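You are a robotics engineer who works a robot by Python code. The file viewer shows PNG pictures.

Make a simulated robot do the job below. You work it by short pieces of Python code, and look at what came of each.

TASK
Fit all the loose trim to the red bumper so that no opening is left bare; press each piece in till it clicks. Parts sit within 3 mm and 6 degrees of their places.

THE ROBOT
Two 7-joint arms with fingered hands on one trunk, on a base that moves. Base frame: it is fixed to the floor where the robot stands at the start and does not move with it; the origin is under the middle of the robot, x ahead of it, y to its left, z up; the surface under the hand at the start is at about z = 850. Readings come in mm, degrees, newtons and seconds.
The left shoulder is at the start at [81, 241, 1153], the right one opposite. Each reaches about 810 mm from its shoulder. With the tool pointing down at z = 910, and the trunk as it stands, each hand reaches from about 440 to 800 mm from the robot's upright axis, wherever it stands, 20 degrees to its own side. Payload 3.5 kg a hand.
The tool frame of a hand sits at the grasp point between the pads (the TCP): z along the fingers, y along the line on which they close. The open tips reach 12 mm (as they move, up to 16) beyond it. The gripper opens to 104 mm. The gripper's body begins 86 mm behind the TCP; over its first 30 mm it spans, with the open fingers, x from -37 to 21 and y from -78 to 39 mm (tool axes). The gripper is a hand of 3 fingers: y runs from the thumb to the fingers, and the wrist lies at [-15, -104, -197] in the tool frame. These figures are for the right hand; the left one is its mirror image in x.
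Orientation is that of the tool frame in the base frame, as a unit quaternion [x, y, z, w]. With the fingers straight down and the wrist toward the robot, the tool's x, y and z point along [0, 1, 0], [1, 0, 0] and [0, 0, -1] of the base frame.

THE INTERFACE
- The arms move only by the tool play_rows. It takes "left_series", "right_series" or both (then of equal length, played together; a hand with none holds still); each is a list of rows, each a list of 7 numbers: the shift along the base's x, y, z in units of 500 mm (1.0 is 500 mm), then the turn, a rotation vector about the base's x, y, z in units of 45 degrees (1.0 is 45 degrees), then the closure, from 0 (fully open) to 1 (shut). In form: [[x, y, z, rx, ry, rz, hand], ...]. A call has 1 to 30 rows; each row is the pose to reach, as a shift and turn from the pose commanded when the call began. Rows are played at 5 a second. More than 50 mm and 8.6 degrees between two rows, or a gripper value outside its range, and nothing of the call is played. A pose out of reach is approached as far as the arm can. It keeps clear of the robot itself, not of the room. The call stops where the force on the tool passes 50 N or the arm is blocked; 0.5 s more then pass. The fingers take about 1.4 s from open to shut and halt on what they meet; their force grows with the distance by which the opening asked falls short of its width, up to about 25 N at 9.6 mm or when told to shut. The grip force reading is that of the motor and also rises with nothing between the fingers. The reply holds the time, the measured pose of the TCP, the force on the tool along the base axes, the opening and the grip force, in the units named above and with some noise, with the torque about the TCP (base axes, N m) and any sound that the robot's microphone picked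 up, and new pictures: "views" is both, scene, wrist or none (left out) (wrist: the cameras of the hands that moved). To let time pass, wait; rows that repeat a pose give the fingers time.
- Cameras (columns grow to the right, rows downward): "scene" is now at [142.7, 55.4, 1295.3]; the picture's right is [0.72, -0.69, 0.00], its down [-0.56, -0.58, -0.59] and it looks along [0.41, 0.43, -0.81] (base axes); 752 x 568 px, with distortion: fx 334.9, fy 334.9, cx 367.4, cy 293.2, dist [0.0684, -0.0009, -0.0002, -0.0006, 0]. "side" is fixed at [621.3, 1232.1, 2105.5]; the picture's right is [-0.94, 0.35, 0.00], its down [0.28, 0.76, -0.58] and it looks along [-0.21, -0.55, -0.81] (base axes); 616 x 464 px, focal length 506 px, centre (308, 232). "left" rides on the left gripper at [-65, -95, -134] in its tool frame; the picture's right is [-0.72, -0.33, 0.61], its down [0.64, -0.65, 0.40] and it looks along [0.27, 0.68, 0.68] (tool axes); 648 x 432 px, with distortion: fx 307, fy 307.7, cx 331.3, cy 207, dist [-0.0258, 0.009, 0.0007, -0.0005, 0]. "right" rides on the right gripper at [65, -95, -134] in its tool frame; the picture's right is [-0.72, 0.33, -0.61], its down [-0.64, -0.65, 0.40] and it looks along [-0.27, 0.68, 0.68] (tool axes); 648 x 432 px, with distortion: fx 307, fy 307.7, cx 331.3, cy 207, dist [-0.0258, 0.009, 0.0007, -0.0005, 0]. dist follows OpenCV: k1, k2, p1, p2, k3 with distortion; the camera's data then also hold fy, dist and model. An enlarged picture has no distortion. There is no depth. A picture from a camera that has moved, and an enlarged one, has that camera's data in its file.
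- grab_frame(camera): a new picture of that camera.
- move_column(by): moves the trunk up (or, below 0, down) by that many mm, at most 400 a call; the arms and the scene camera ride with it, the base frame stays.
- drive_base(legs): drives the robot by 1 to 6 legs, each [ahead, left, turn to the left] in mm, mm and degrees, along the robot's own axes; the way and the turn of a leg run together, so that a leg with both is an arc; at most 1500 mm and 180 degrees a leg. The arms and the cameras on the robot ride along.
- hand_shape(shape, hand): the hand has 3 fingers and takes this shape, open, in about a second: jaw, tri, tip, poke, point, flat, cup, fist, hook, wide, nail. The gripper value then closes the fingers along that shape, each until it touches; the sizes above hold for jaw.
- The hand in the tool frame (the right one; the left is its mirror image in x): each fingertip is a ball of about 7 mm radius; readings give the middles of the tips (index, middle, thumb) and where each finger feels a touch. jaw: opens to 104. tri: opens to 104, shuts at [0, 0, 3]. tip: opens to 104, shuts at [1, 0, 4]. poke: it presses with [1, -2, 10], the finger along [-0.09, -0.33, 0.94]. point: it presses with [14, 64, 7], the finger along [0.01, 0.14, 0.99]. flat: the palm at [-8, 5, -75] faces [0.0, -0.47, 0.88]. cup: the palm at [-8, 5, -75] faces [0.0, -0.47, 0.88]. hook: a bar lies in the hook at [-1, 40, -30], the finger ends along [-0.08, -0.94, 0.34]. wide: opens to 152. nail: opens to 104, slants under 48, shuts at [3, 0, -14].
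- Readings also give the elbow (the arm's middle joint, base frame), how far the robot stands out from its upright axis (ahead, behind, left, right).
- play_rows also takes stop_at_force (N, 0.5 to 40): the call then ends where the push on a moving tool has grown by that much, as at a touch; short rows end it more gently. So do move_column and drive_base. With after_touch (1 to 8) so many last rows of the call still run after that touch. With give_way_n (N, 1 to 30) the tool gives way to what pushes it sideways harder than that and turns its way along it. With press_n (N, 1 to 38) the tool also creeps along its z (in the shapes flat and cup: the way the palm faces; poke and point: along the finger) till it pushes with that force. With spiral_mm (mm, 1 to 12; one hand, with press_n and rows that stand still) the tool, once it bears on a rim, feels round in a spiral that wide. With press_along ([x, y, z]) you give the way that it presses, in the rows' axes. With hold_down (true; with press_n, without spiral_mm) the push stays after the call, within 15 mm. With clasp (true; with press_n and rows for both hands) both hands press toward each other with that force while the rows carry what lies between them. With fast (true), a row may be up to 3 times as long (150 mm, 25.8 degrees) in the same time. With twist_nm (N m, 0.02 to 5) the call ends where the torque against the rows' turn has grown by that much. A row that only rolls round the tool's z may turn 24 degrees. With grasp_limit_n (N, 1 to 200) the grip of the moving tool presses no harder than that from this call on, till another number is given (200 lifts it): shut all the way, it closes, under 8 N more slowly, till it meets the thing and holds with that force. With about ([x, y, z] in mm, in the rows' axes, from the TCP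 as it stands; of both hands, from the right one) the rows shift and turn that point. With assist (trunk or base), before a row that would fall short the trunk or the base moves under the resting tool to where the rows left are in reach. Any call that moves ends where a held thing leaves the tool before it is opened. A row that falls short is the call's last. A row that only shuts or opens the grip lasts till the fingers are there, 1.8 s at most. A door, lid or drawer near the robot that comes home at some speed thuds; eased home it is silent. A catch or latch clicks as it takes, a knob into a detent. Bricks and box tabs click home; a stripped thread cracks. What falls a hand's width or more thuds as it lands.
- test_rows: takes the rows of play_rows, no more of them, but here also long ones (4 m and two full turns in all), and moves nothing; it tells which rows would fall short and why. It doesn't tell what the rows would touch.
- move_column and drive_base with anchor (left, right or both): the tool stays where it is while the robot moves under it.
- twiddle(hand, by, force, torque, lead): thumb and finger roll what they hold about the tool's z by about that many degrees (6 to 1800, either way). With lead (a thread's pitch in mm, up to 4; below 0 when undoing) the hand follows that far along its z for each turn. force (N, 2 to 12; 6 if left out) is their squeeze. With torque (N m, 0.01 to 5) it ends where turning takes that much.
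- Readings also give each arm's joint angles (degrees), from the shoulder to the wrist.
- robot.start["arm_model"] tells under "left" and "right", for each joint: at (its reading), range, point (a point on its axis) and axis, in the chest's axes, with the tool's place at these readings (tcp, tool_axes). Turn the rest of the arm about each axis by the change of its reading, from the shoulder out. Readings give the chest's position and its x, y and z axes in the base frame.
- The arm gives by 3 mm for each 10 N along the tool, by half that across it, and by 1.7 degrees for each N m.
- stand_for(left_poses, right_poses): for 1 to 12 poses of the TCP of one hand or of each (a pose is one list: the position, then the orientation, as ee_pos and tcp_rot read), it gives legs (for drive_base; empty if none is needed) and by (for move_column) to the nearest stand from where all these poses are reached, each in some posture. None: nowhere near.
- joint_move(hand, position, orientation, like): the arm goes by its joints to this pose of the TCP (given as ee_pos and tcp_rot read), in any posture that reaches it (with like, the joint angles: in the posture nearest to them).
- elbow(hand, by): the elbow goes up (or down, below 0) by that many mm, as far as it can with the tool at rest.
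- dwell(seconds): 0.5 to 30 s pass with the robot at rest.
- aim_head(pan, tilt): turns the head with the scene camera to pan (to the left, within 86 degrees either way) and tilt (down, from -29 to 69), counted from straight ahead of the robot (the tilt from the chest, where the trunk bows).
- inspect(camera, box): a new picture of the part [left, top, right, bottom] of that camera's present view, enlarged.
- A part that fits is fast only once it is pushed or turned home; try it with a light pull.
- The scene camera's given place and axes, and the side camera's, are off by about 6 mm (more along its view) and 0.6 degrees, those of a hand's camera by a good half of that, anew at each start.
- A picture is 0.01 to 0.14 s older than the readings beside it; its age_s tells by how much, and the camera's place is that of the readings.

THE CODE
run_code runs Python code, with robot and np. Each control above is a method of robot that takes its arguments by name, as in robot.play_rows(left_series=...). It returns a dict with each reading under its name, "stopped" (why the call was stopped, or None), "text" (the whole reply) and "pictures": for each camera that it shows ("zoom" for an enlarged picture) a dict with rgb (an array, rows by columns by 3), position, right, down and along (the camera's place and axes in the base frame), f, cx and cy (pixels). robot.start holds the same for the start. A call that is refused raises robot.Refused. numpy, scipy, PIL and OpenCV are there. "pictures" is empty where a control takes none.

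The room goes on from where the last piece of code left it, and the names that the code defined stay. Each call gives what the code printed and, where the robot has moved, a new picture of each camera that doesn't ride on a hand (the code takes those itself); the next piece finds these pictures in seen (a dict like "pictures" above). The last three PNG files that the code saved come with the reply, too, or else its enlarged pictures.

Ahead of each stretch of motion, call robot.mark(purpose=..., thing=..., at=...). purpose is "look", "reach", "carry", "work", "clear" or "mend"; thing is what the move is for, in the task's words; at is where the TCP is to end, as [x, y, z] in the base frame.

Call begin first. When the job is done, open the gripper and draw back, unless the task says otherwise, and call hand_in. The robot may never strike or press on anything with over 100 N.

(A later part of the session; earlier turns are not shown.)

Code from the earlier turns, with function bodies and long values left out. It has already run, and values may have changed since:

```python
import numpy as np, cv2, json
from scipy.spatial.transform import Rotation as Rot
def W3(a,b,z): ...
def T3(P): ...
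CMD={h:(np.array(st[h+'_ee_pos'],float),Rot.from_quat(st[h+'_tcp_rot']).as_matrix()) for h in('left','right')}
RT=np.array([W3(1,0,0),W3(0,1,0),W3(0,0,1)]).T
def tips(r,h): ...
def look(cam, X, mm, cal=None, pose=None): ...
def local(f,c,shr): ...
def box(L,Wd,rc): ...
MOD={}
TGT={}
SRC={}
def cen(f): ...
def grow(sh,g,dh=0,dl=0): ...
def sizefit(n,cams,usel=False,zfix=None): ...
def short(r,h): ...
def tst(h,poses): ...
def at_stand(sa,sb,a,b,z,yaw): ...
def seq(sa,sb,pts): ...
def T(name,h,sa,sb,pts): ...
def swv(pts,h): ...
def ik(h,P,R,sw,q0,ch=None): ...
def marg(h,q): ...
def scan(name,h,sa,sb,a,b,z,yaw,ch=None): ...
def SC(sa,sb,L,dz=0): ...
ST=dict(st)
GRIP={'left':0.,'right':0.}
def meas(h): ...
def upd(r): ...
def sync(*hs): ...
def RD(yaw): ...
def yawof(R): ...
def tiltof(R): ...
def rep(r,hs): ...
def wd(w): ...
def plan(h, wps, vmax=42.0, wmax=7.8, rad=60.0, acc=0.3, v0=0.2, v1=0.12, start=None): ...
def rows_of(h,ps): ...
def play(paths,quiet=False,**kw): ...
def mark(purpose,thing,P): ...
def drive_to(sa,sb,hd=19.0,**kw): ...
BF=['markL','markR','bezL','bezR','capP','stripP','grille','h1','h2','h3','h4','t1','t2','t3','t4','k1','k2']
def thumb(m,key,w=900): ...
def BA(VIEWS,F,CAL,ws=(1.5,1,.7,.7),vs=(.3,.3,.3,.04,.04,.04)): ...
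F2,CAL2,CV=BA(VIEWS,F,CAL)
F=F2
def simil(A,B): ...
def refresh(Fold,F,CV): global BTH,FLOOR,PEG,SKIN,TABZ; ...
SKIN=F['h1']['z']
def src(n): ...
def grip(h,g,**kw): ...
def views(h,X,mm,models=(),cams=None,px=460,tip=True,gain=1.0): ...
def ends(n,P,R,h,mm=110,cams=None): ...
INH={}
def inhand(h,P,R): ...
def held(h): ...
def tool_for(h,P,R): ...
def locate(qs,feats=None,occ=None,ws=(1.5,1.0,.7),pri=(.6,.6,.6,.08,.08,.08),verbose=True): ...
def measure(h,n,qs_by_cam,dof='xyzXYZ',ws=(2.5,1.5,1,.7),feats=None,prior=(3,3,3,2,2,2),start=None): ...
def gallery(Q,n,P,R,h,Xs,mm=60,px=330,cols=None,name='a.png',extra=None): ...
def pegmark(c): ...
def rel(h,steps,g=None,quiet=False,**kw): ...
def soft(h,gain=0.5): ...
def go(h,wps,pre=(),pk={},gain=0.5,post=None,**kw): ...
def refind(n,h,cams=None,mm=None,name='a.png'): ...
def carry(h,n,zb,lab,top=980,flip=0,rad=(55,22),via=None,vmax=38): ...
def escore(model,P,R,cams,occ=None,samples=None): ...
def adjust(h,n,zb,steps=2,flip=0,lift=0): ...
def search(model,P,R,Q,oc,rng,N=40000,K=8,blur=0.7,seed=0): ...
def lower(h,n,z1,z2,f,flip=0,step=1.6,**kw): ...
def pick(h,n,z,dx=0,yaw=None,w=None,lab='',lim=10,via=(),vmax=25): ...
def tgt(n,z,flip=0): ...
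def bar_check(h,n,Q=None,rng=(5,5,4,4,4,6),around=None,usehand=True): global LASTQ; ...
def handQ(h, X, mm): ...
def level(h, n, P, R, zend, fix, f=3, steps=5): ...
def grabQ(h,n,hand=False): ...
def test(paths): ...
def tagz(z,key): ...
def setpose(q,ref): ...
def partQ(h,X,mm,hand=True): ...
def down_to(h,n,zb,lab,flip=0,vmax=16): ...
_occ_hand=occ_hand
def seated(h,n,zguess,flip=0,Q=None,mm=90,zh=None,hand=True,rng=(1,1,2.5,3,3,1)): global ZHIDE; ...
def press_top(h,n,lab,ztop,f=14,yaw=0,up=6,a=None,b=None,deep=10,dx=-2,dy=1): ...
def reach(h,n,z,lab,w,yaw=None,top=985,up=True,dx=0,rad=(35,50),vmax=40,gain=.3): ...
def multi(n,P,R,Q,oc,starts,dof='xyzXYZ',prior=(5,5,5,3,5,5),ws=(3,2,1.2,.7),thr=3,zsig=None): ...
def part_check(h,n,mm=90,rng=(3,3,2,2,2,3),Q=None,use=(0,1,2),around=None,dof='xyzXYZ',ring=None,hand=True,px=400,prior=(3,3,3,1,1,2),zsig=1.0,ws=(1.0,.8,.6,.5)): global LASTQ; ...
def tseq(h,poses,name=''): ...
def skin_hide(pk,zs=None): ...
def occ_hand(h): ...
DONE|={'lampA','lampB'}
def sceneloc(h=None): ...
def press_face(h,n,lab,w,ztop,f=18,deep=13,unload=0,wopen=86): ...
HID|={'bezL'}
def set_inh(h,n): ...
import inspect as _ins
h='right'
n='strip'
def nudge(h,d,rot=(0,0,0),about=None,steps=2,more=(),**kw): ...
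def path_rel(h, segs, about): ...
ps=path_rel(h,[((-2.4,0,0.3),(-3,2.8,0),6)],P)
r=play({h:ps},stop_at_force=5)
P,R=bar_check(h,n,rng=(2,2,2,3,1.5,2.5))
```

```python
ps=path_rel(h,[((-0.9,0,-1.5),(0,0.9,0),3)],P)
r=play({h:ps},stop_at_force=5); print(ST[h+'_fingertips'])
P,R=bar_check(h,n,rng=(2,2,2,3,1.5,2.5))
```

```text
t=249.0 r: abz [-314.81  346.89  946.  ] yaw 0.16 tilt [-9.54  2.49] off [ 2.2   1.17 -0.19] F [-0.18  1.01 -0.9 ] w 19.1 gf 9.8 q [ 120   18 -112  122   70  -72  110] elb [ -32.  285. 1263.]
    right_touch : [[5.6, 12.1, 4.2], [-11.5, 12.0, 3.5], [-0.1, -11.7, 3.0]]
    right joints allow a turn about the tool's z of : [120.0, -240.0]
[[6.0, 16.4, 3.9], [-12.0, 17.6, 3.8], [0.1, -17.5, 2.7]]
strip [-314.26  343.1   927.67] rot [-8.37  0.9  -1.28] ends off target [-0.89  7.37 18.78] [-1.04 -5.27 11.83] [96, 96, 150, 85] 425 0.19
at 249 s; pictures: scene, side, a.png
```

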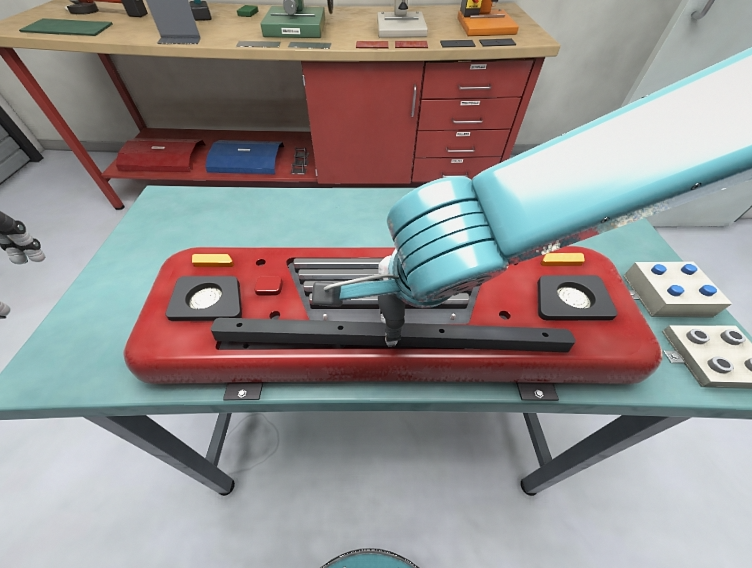

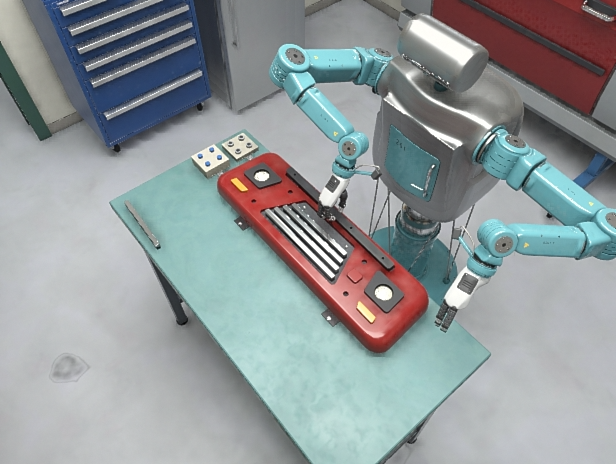

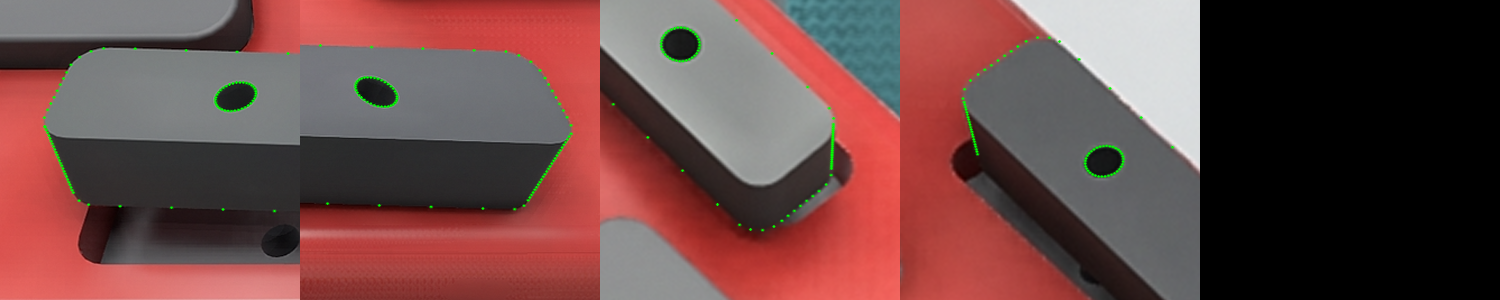

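```python
ps=path_rel(h,[((0,-0.7,0),(0,0,2.1),5),((0,-0.7,-1.2),(0,0,2.1),2)],P)
r=play({h:ps},stop_at_force=5); print(ST[h+'_fingertips'])
P,R=bar_check(h,n,rng=(2,2,2,3,1.5,2.5))
```

```text
t=250.7 r: abz [-315.36  345.6   944.1 ] yaw 2.37 tilt [-9.56  1.89] off [ 1.79  0.61 -0.89] F [ 0.34 -0.54 -1.3 ] w 19.1 gf 9.9 q [ 120   18 -112  122   70  -71  108] elb [ -29.  286. 1261.]
    right_touch : [[5.6, 12.2, 4.0], [-10.9, 12.1, 4.1], [0.0, -12.2, 3.2]]
    right joints allow a turn about the tool's z of : [130.0, -240.0]
[[6.0, 16.4, 3.9], [-11.5, 16.8, 4.3], [0.0, -18.0, 3.3]]
strip [-314.86  342.37  925.68] rot [-9.32  2.04  0.04] ends off target [-1.42  1.53 21.18] [-1.69 -0.9   5.44] [96, 77, 147, 76] 393 0.13
at 251 s; pictures: scene, side, a.png
```

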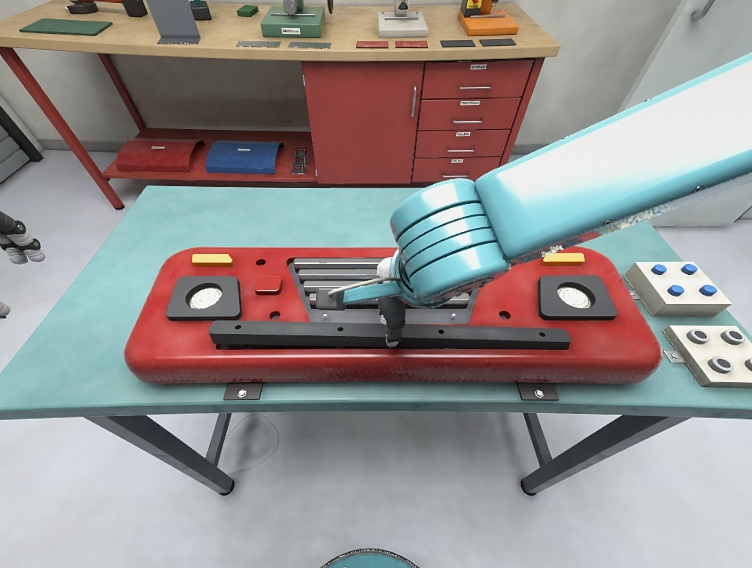

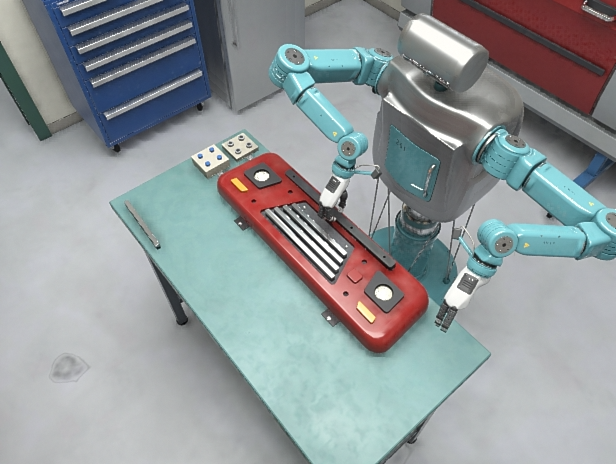

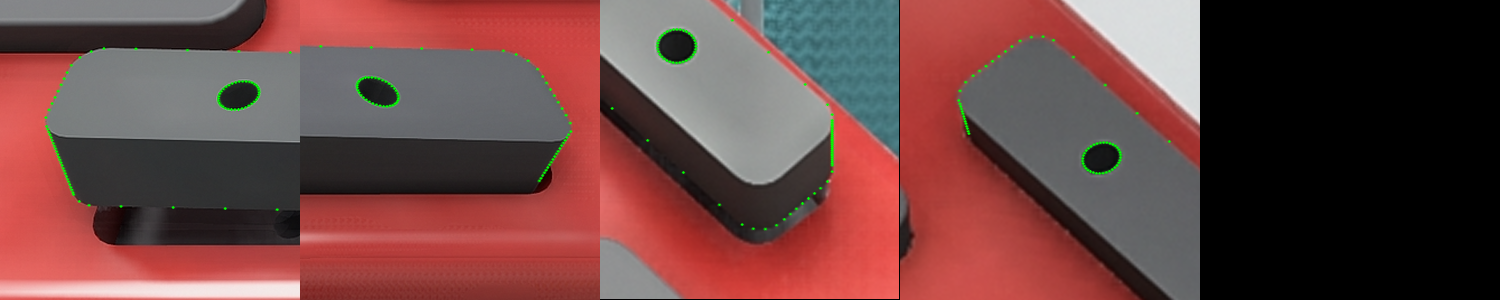

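```python
ps=path_rel(h,[((1.9,0,-1.0),(9,-0.1,0),4),((2.0,0,-4.5),(9.3,-0.9,0.2),3)],P)
r=play({h:ps},stop_at_force=5); print(ST[h+'_fingertips'])
P,R=bar_check(h,n,rng=(2,2,2,3,1.5,1.5))
```

```text
t=252.4 r: abz [-314.5   343.51  941.  ] yaw 2.86 tilt [-0.62  1.4 ] off [0.95 1.53 0.24] F [ 0.06 -0.44 -1.4 ] w 20.4 gf 9.7 q [ 121   15 -115  129   59  -76  119] elb [ -44.  287. 1264.]
    right_touch : [[5.2, 12.2, 4.2], [-11.5, 11.8, 3.4], [-0.3, -11.4, 2.9]]
    right joints allow a turn about the tool's z of : [80.0, -60.0]
[[6.0, 16.4, 3.9], [-11.5, 16.8, 4.3], [0.0, -18.0, 3.3]]
strip [-313.57  342.16  921.61] rot [-1.43  1.72  0.36] ends off target [-0.17  0.11 15.87] [-0.37  0.12  2.62] [96, 68, 138, 76] 373 0.16
at 252 s; pictures: scene, side, a.png
```

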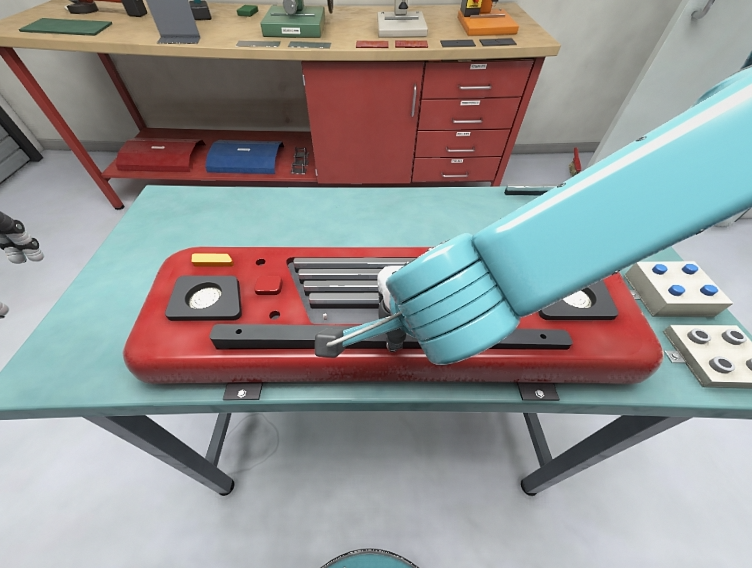

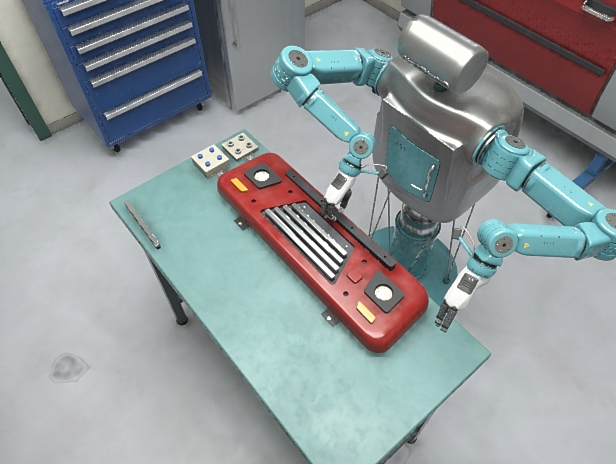

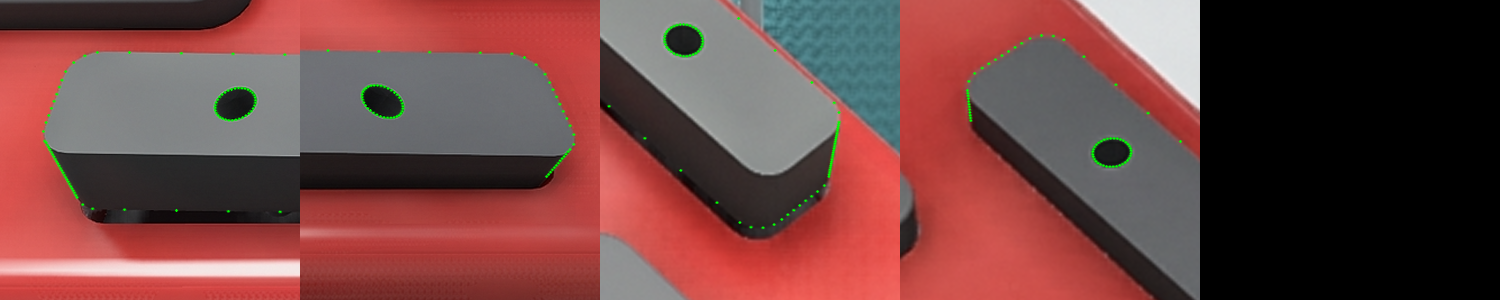

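```python
ps=path_rel(h,[((0.4,0,-1.0),(0.5,-0.4,0),1),((0.4,0,-5.0),(1,-1.8,0),4)],P)
r=play({h:ps},stop_at_force=5); print(ST[h+'_fingertips'])
P,R=bar_check(h,n,rng=(2,2,2,3,1.5,1))
```

```text
t=253.9 r: abz [-313.87  343.18  936.8 ] yaw 2.76 tilt [ 0.6  -0.41] off [1.79 1.55 1.05] F [ 0.34 -0.54 -1.3 ] w 20.4 gf 10.2 q [ 120   13 -116  128   58  -77  120] elb [ -51.  292. 1262.]
    right_touch : [[5.6, 12.7, 4.0], [-10.8, 12.3, 3.8], [0.2, -12.5, 2.7]]
    right joints allow a turn about the tool's z of : [80.0, -60.0]
[[6.0, 16.4, 3.9], [-11.5, 16.8, 4.3], [0.0, -18.0, 3.3]]
strip [-313.55  342.32  916.81] rot [-0.49  0.56  0.38] ends off target [-0.24  0.21  6.58] [-0.26  0.33  2.29] [77, 69, 110, 75] 328 0.15
at 254 s; pictures: scene, side, a.png
```

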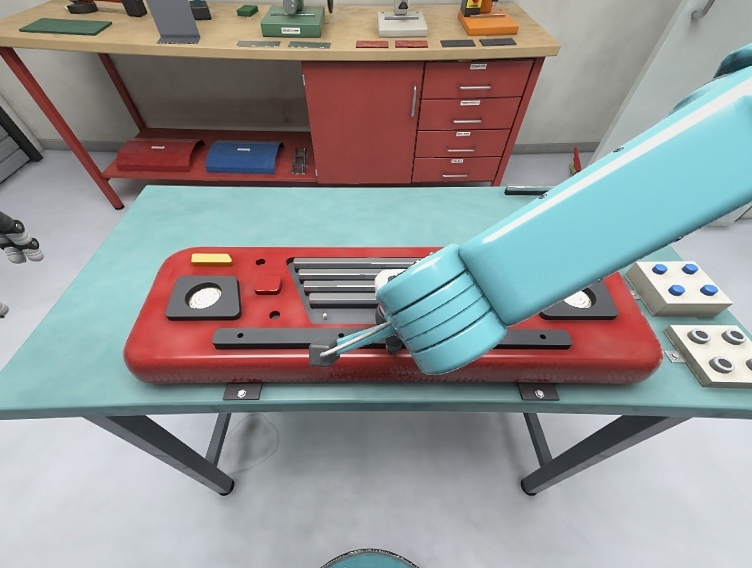

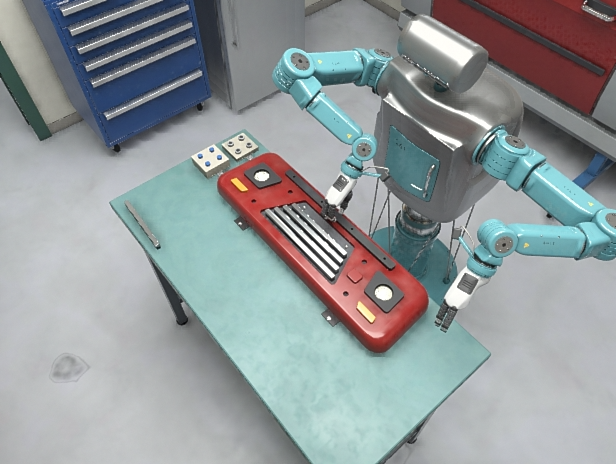

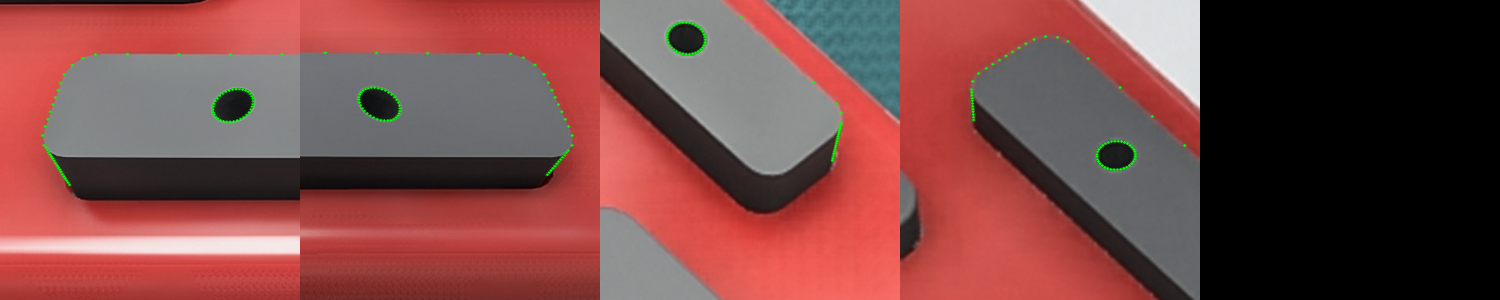

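```python
r=rel(h,[(0,0,-1),(0,0,-2.2)],stop_at_force=5)
mark('clear','black strip',CMD[h][0]+[0,0,8])
r=grip(h,wd(33))
PITCH=0
P,R=bar_check(h,n,rng=(1,1,2,2,.6,.3),around=tgt(n,913.5))
```

```text
t=254.7 r: abz [-314.48  342.02  933.3 ] yaw 2.76 tilt [ 0.6  -0.41] off [ 1.17  0.38 -0.25] F [-0.28  0.1   0.1 ] w 20.4 gf 9.8 q [ 120   13 -116  128   58  -78  120] elb [ -55.  288. 1259.]
    right_touch : [[5.9, 11.7, 3.4], [-11.3, 11.9, 4.1], [-0.2, -12.8, 4.1]]
    right joints allow a turn about the tool's z of : [80.0, -70.0]
t=256.1 r: abz [-314.48  342.02  933.3 ] yaw 2.76 tilt [ 0.6  -0.41] off [ 1.17  0.38 -0.25] F [0.32 0.63 0.6 ] w 33.2 gf 0.1 q [ 120   13 -116  128   58  -78  120] elb [ -55.  288. 1259.]
    left_mean force : [0.01, 0.1, 0.06]
    right_mean force : [0.21, 0.03, 0.69]
    right joints allow a turn about the tool's z of : [80.0, -70.0]
tips [[6.1, 23.7, 4.3], [-11.1, 24.4, 3.9], [0.1, -24.7, 3.1]]
strip [-313.39  342.22  912.69] rot [ 0.33 -0.02  0.4 ] ends off target [-0.09  0.02  0.25] [-0.09  0.33  0.4 ] [69, 66, 102, 74] 304 0.15
at 256 s; pictures: scene, side, a.png
```

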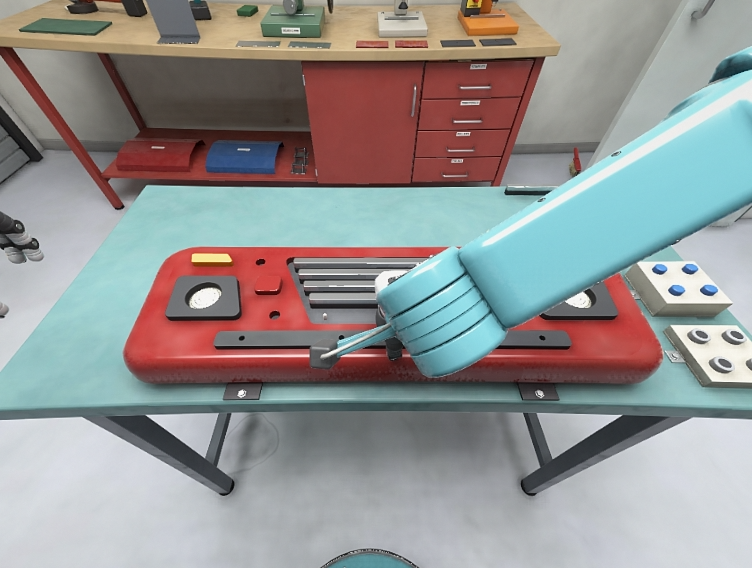

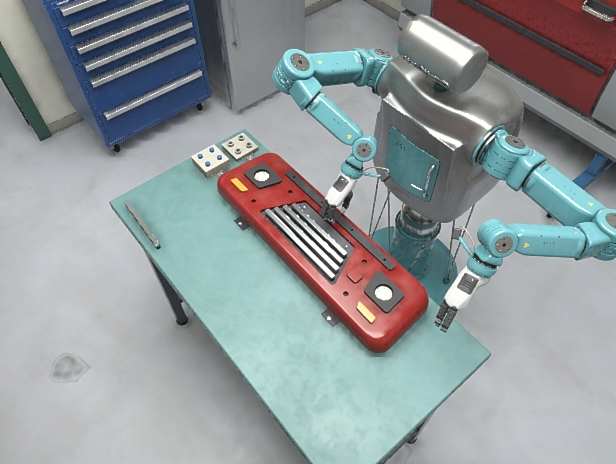

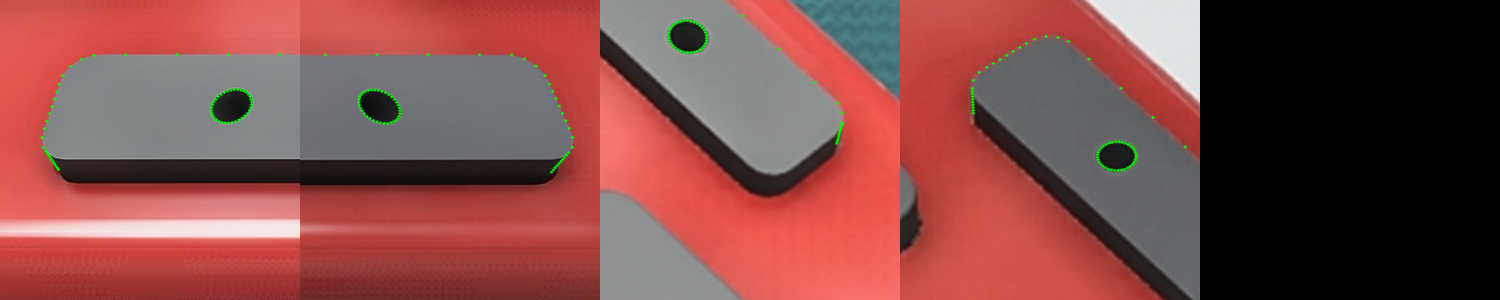

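```python
ZHIDE=None
r=press_top(h,'strip','black strip',932.5,f=16,yaw=3)
ZHIDE=SKIN+.6
P,R=bar_check(h,n,rng=(1,1,1.5,2,.4,.3),around=tgt(n,912.5)); ZHIDE=None
```

```text
STOPPED: stopped in row 8 (right hand): the force on the tool changed by as much as was asked; the commanded pose now lies on the row's line, as far along as the tool got
t=259.6 r: abz [-315.56  342.28  942.3 ] yaw 2.76 tilt [0.18 0.14] off [0. 0. 0.] F [ 0.02 -1.17  3.6 ] w 0.0 gf 9.1 q [ 121   14 -115  128   59  -77  119] elb [ -51.  289. 1267.]
    right joints allow a turn about the tool's z of : [80.0, -60.0]
    stopped in row 8 (right hand) : the force on the tool changed by as much as was asked; the commanded pose now lies on the row's line, as far along as the tool got
strip [-313.33  342.26  912.64] rot [ 0.31 -0.03  0.39] ends off target [-0.03  0.1   0.17] [-0.03  0.32  0.38] [69, 67, 103, 72] 305 0.14
at 260 s; pictures: scene, side, a.png
```

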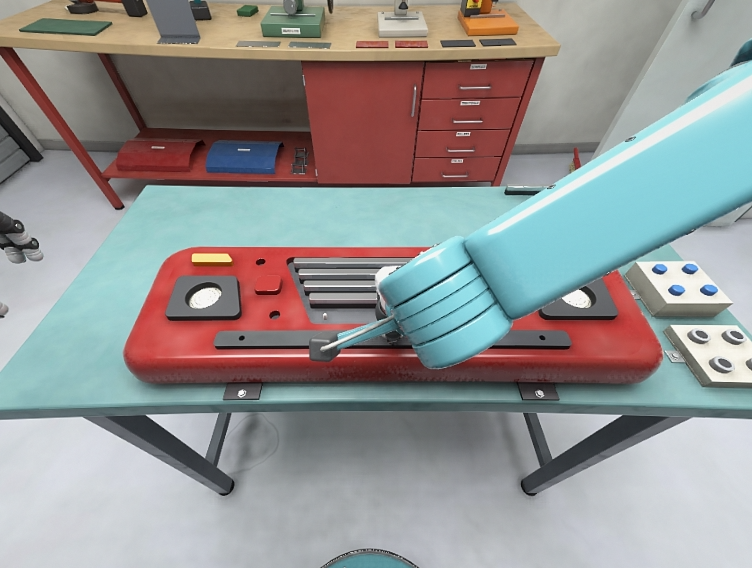

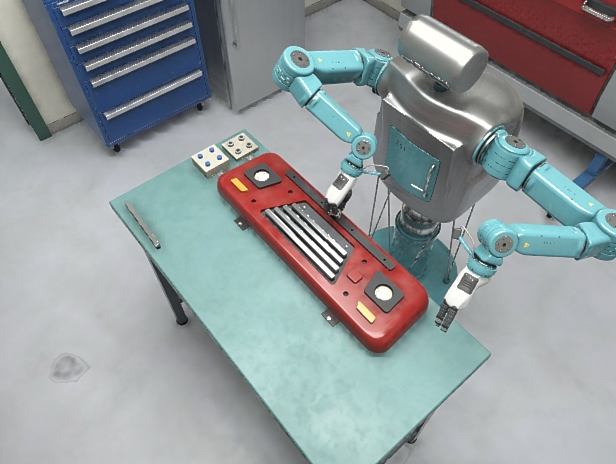

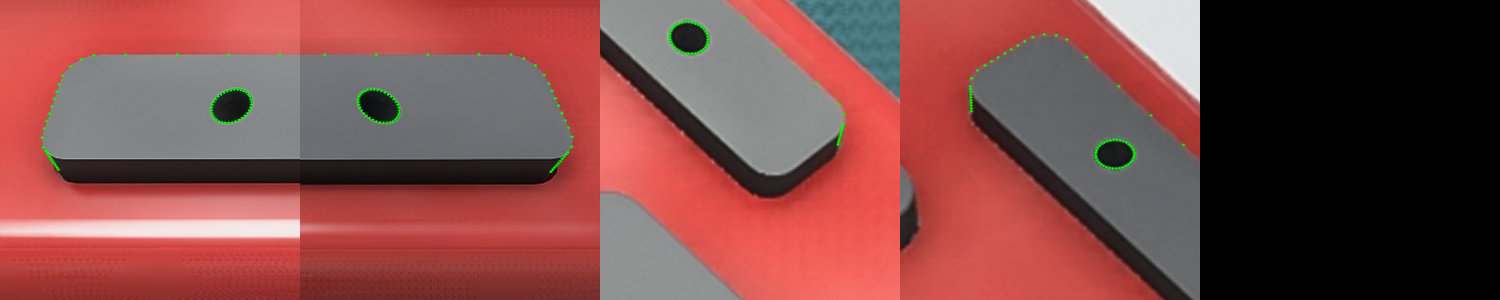

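```python
DONE.add('strip'); HID|={'stripP','t1','t2','t3','t4'}
print(BF)
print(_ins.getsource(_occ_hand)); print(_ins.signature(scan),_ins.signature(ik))
print('scene cam',T3(sceneloc()[0]['position']),'side',T3(CV[1]['position']))
SP=(P.copy(),R.copy())
for i,x in enumerate((-199.875,-66.625,66.625,199.875)):
    X=T3(P+R@[x,0,19.8]); print(i+1,X,F['t%d'%(i+1)]['c'])
for yw in (0,15,30,45):
    for k in ('t1','t2','t3','t4'):
        c=F[k]['c']
        tseq('right',[(W3(-315,342,990),RD(3)),(W3(143,461,990),RD(20)),(W3(143,461,898),RD(20)),(W3(143,461,990),RD(20)),(W3(*c,990),RD(yw)),(W3(*c,942),RD(yw))],f'{k} yaw{yw}')
```

```text
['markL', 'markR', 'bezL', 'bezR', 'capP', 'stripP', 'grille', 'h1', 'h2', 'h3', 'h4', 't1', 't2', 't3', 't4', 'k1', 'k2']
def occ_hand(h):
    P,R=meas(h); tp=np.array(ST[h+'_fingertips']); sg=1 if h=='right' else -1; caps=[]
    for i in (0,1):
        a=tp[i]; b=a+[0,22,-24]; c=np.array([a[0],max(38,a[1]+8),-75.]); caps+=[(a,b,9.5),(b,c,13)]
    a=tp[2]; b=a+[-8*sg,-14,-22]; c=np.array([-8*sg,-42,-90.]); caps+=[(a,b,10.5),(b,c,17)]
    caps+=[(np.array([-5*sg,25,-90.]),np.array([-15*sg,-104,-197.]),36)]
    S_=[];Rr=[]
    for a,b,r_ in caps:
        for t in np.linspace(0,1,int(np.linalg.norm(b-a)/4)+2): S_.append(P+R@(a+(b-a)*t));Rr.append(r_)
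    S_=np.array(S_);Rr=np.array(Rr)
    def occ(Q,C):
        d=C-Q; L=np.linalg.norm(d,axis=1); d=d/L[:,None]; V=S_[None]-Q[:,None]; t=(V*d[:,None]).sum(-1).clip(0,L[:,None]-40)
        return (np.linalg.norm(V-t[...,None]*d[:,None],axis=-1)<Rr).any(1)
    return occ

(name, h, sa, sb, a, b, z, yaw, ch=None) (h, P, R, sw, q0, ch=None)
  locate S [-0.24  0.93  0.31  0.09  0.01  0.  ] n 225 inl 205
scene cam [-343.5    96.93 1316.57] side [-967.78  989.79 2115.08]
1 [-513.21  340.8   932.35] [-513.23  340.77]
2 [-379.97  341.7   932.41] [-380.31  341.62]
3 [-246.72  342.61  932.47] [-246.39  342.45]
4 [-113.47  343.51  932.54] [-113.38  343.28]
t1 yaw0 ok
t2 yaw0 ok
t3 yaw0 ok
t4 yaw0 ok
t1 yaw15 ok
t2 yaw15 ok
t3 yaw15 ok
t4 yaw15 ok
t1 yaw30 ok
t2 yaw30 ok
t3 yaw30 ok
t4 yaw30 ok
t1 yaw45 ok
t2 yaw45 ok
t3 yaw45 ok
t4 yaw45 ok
at 260 s; pictures: scene, side, 1318_zoom.png, 1319_zoom.png, 1320_zoom.png
```

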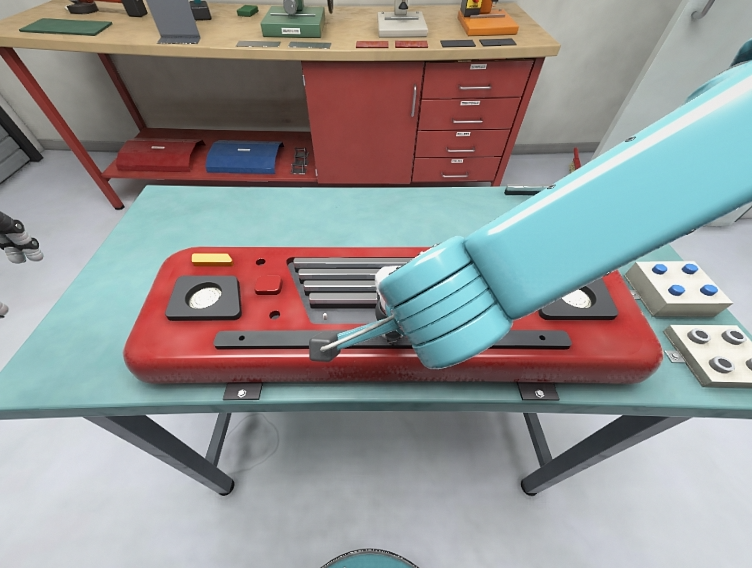

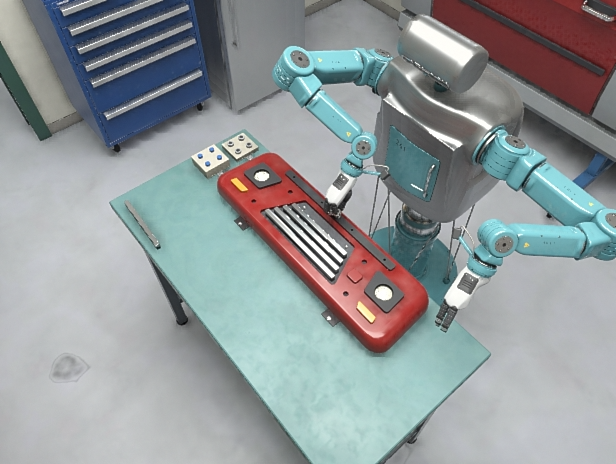

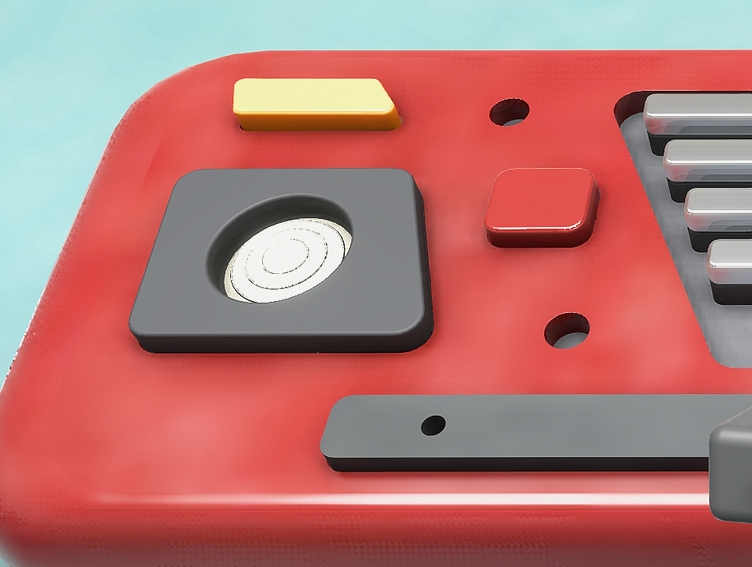

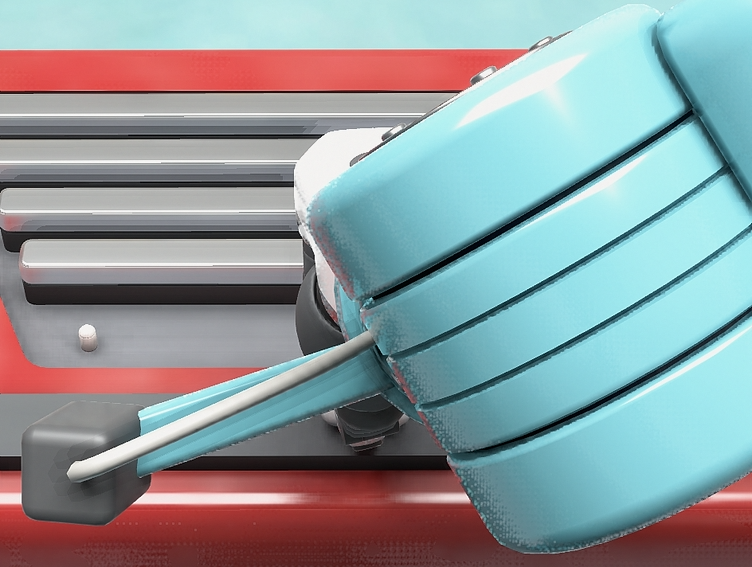

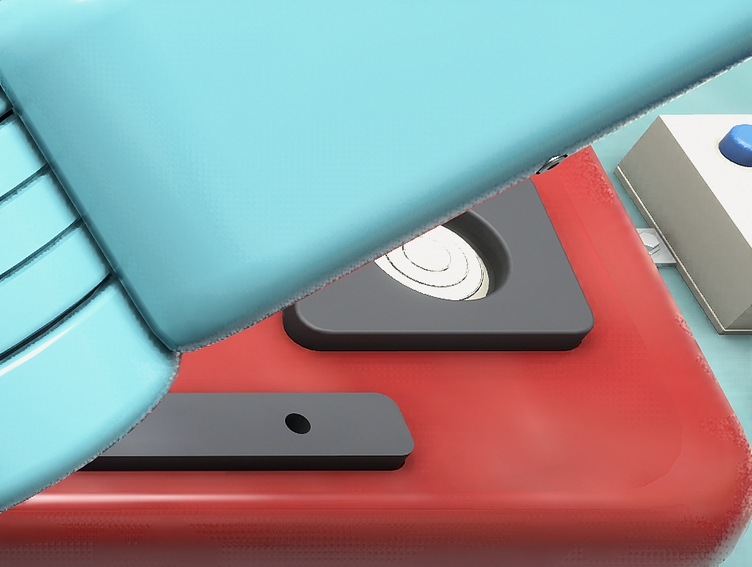

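```python
for i,x in enumerate((-199.875,-66.625,66.625,199.875)):
    X=T3(SP[0]+SP[1]@[x,0,19.8]); F['u%d'%(i+1)]=dict(c=X[:2],r=3.8,z=932.45)
    TGT['q%d'%(i+1)]=np.r_[X[:2],932.45]
V=MOD['strip'][0]['V']; F['stripT']=dict(V=np.array([T3(SP[0]+SP[1]@[v[0],v[1],19.8])[:2] for v in V]),rc=MOD['strip'][0]['rc'],z=932.45)
for k in ('stripT','u1','u2','u3','u4'):
    if k not in BF: BF.append(k)
for yw in (0,10):
    for k in ('p1','p2','p3','p4','s1','s2','s3','s4'):
        c=T3(SRC[k][0])
        tseq('right',[(W3(-315,342,990),RD(3)),(W3(*c[:2],990),RD(yw)),(W3(*c[:2],c[2]+10),RD(yw))],f'{k} yaw{yw}')
```

```text
p1 yaw0 ok
p2 yaw0 ok
p3 yaw0 ok
p4 yaw0 ok
s1 yaw0 ok
s2 yaw0 ok
s3 yaw0 row 2 (row 2: joint 4 at its end (1 is at the shoulder); short by 275.0 mm and 2.0 degrees; another posture of the arm reaches the last pose; with assist the robot looks for a place from which the rows are in reach)
s4 yaw0 row 2 (row 2: joint 4 at its end (1 is at the shoulder); short by 321.0 mm and 2.0 degrees; another posture of the arm reaches the last pose; with assist the robot looks for a place from which the rows are in reach)
p1 yaw10 ok
p2 yaw10 ok
p3 yaw10 ok
p4 yaw10 ok
s1 yaw10 ok
s2 yaw10 ok
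s3 yaw10 ok
s4 yaw10 ok
at 260 s; pictures: scene, side
```

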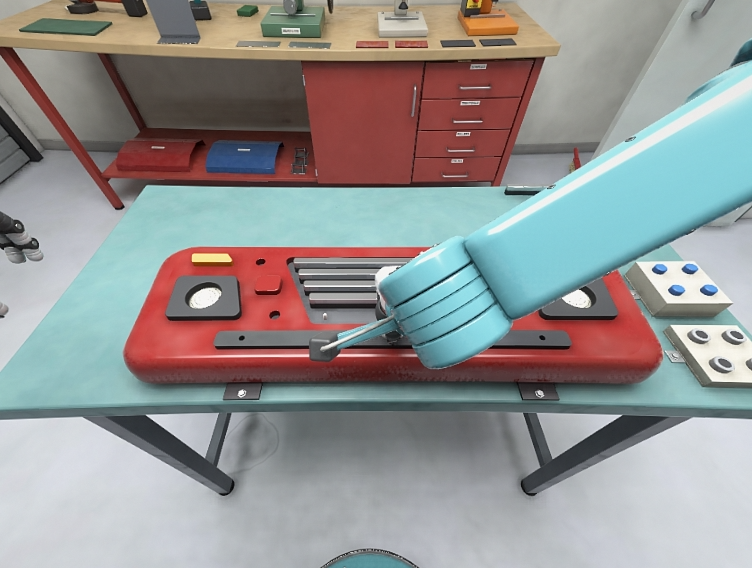

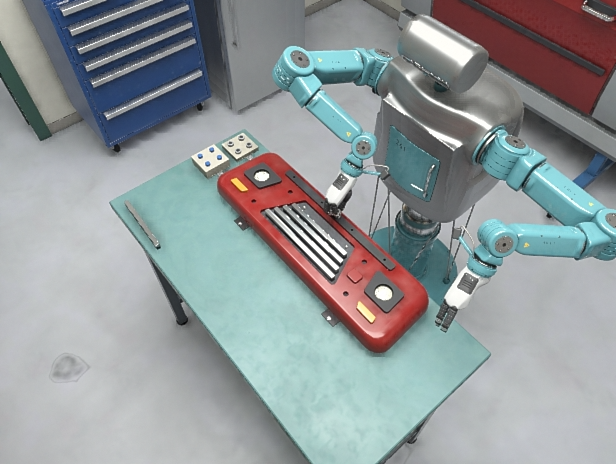

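```python
print([j['range'] for j in robot.start['arm_model']['right']['joints']] if 'joints' in robot.start['arm_model']['right'] else robot.start['arm_model']['right'].keys())
for k,c in zip(('p1','p2','p3','p4'),[(142.7,506.85),(188.7,507.13),(143.0,460.8),(189.0,461.08)]): SRC[k]=(W3(*c,888.3),RT.copy())
h='right'; n='p3'
r=reach(h,n,914,'blue pin',32,yaw=10,top=985,dx=-2.3,vmax=42)
P2,R2=refind(n,h,cams=('scene','side'),mm=60)
qs=views(h,SRC[n][0]+[0,0,12],90,models=[(MOD[n],)+SRC[n]])
```

```text
dict_keys(['at', 'range', 'point', 'axis', 'slides', 'tcp', 'tool_axes'])
t=263.3 r: abz [141.78 459.37 911.7 ] yaw 10.07 tilt [-0.19 -0.31] off [ 1.05 -1.03 -2.3 ] F [-0.76 -0.37  0.5 ] w 31.5 gf 0.1 q [ 119   79 -123   91   93  -39    0] elb [ 192.   91. 1179.]
    right joints allow a turn about the tool's z of : [170.0, -80.0]
refind p3 [142.98 461.07 888.3 ] 0.0 {'n': [85, 62], 'inl': 148, 'err': 0.3, 'moved': array([-0.02,  0.27,  0.  ,  0.  ,  0.  ,  0.  ])}
at 263 s; pictures: scene, side, a.png
```

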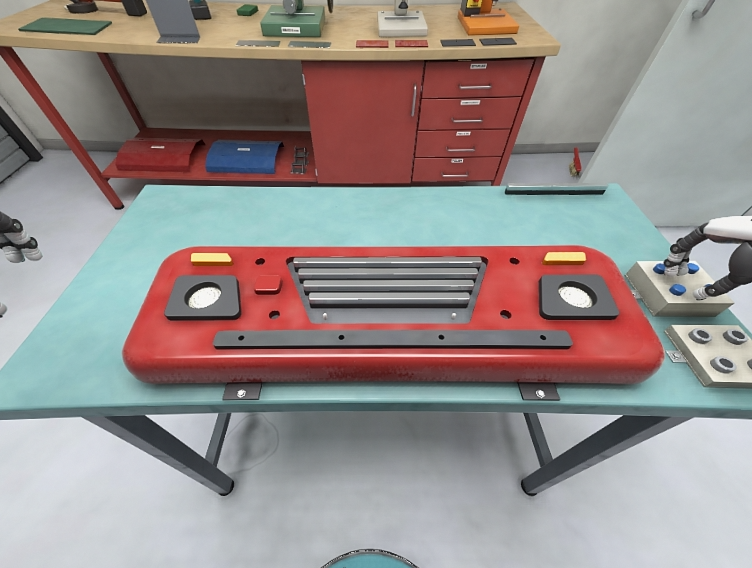

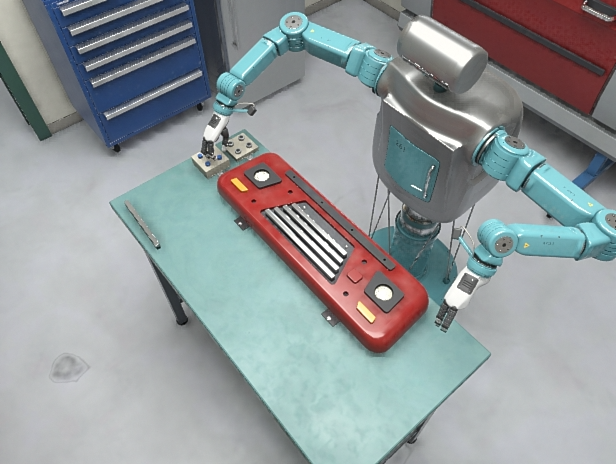

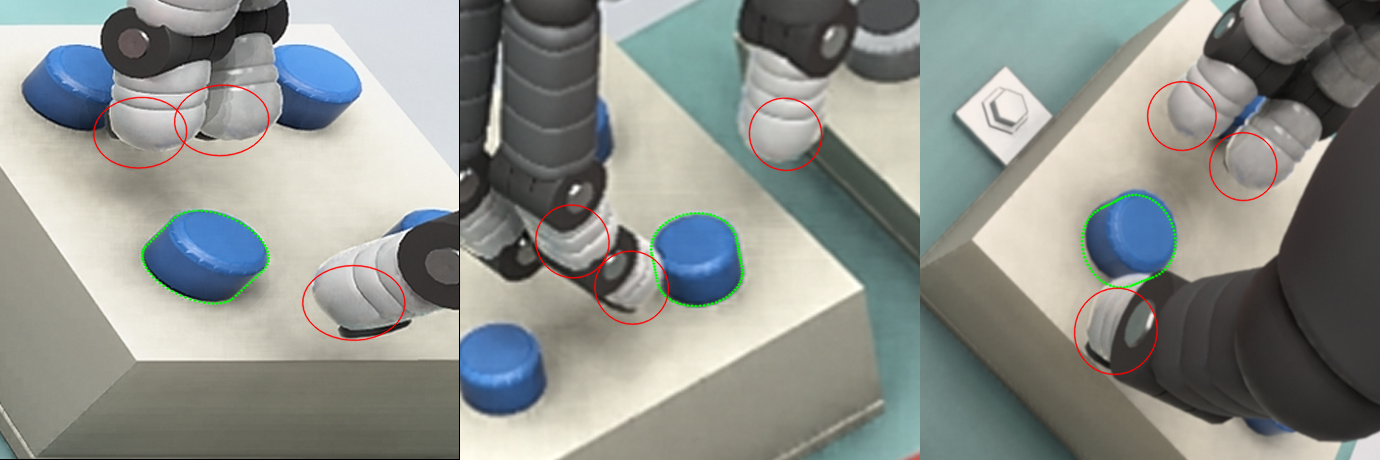

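```python
def pick2(h,n,z,yaw,w,lab,lim=12,dx=-2.3,dy=-0.3,gain=.3):
    X,th=src(n); Rt=RD(yaw); Pt=W3(X[0],X[1],z)-Rt@[dx,dy,0]; mark('reach',lab,Pt)
    r=go(h,[(Pt,Rt,wd(w))],pk=dict(vmax=8,v0=.6,v1=.2),quiet=False,gain=gain)
    if r is None or r['stopped']: return False
    r=grip(h,1.0,grasp_limit_n=lim); p,r_=SRC[n]; Pt,Rt=CMD[h]; INH[h]=(Rt.T@(p-Pt),Rt.T@r_); return ST[h+'_grip_width']>2
print(pick2(h,n,898.0,10,24,'blue pin',lim=10))
qs=views(h,SRC[n][0]+[0,0,6],60,models=[(MOD[n],)+SRC[n]],tip=False)
```

```text
t=264.5 r: abz [142.51 459.33 897.5 ] yaw 10.07 tilt [-0.19 -0.31] off [ 1.82 -1.37 -0.5 ] F [0.19 0.25 1.2 ] w 24.2 gf 0.1 q [ 116   78 -124   90   94  -36    0] elb [ 192.   93. 1176.]
    right_touch : [[10.2, 19.4, 11.2], None, None]
    right joints allow a turn about the tool's z of : [170.0, -70.0]
t=265.6 r: abz [142.51 459.65 897.7 ] yaw 10.07 tilt [-0.19 -0.31] off [ 1.83 -1.05 -0.3 ] F [-0.22  0.6   1.  ] w 11.1 gf 10.1 q [ 116   78 -124   90   94  -36    0] elb [ 192.   93. 1176.]
    left_mean force : [0.0, -0.08, -0.01]
    right_mean force : [0.5, 0.39, 2.15]
    right_touch : [[7.2, 9.4, 8.7], [-7.3, 5.4, 4.3], [0.2, -8.8, 3.6]]
    right joints allow a turn about the tool's z of : [170.0, -70.0]
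tips [[6.5, 11.8, 3.4], [-10.8, 9.8, 3.6], [0.0, -15.1, 3.4]]
True
at 266 s; pictures: scene, side, a.png
```

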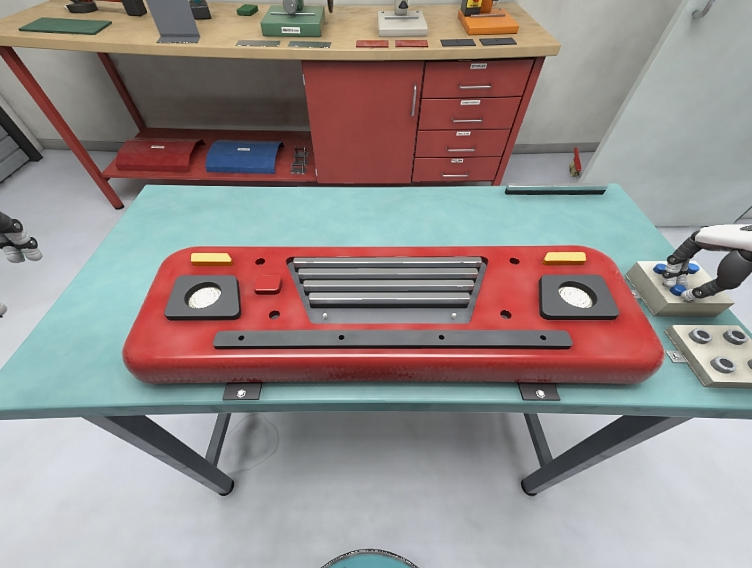

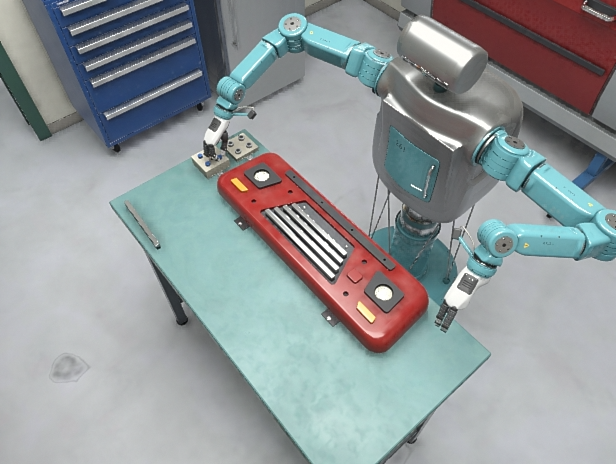

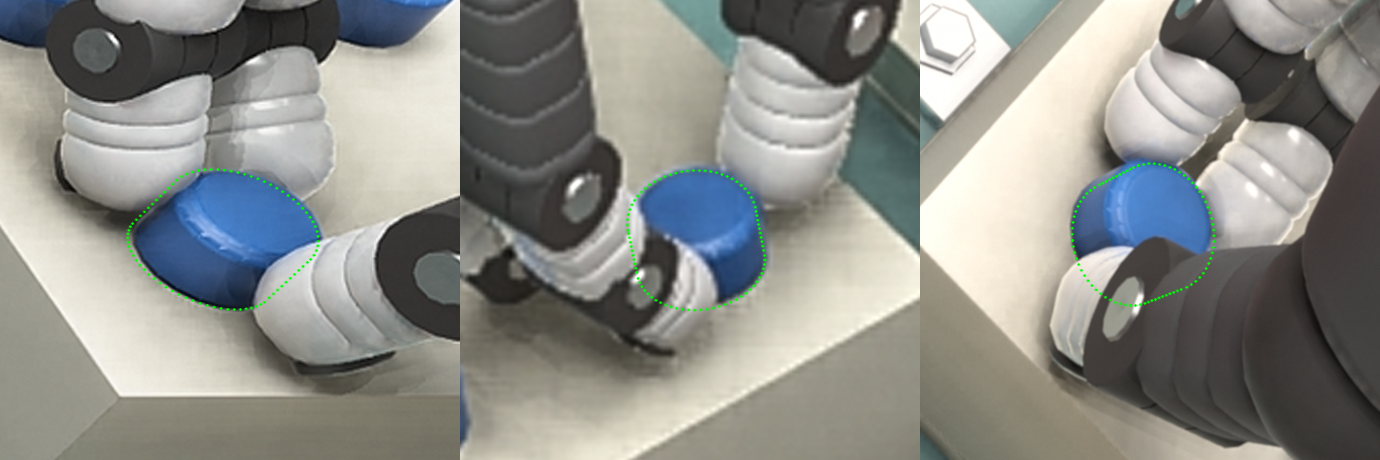

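```python
def carry_round(h,c,ztcp,yaw,lab,top=1000,straight=42,inh=(-1.8,-0.8),vmax=42,via=None):
    P0,R0=CMD[h]; Rt=RD(yaw); Ph=W3(c[0],c[1],ztcp)-Rt@[inh[0],inh[1],0]; mark('carry',lab,Ph); g=GRIP[h]
    zs=[1,2,5,11,20,31,44]; zs=[z for z in zs if z<=straight+3]; pre=[(P0+[0,0,z],R0,g) for z in zs]
    ps=pre+plan(h,[(np.r_[P0[:2],top],R0)]+(via or [])+[(np.r_[Ph[:2],top],Rt),(Ph,Rt)],start=pre[-1][:2],rad=[45]+[80]*len(via or [])+[25],vmax=vmax,v0=.35,v1=.1)
    r=robot.test_rows(**{h+'_series':rows_of(h,ps[:30])})
    if short(r,h)!='ok': print('NOT PLAYED',short(r,h)); return None
    print(len(ps),'rows'); r=play({h:ps}); print(ST[h+'_fingertips']); return r
r=carry_round(h,TGT['q1'],981,5,'blue pin')
if r:
    Pm,Rm=meas(h); qs=views(h,Pm+Rm@[-2,0,25],80,tip=False)
```

```text
27 rows
t=271.5 r: abz [-513.96  340.16  979.8 ] yaw 5.08 tilt [-0.02 -0.16] off [ 1.12 -1.28 -1.2 ] F [ 0.18 -0.7   0.5 ] w 7.1 gf 10.3 q [105 -17 -93  88  60 -92 101] elb [-215.  285. 1197.]
    right_touch : [[5.1, 6.7, 4.5], [-7.4, 5.9, 5.4], [-0.1, -7.6, 5.0]]
    right joints allow a turn about the tool's z of : [10.0, -140.0]
[[7.4, 10.9, 4.1], [-10.9, 8.8, 4.8], [0.6, -12.5, 2.5]]
at 272 s; pictures: scene, side, a.png
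```

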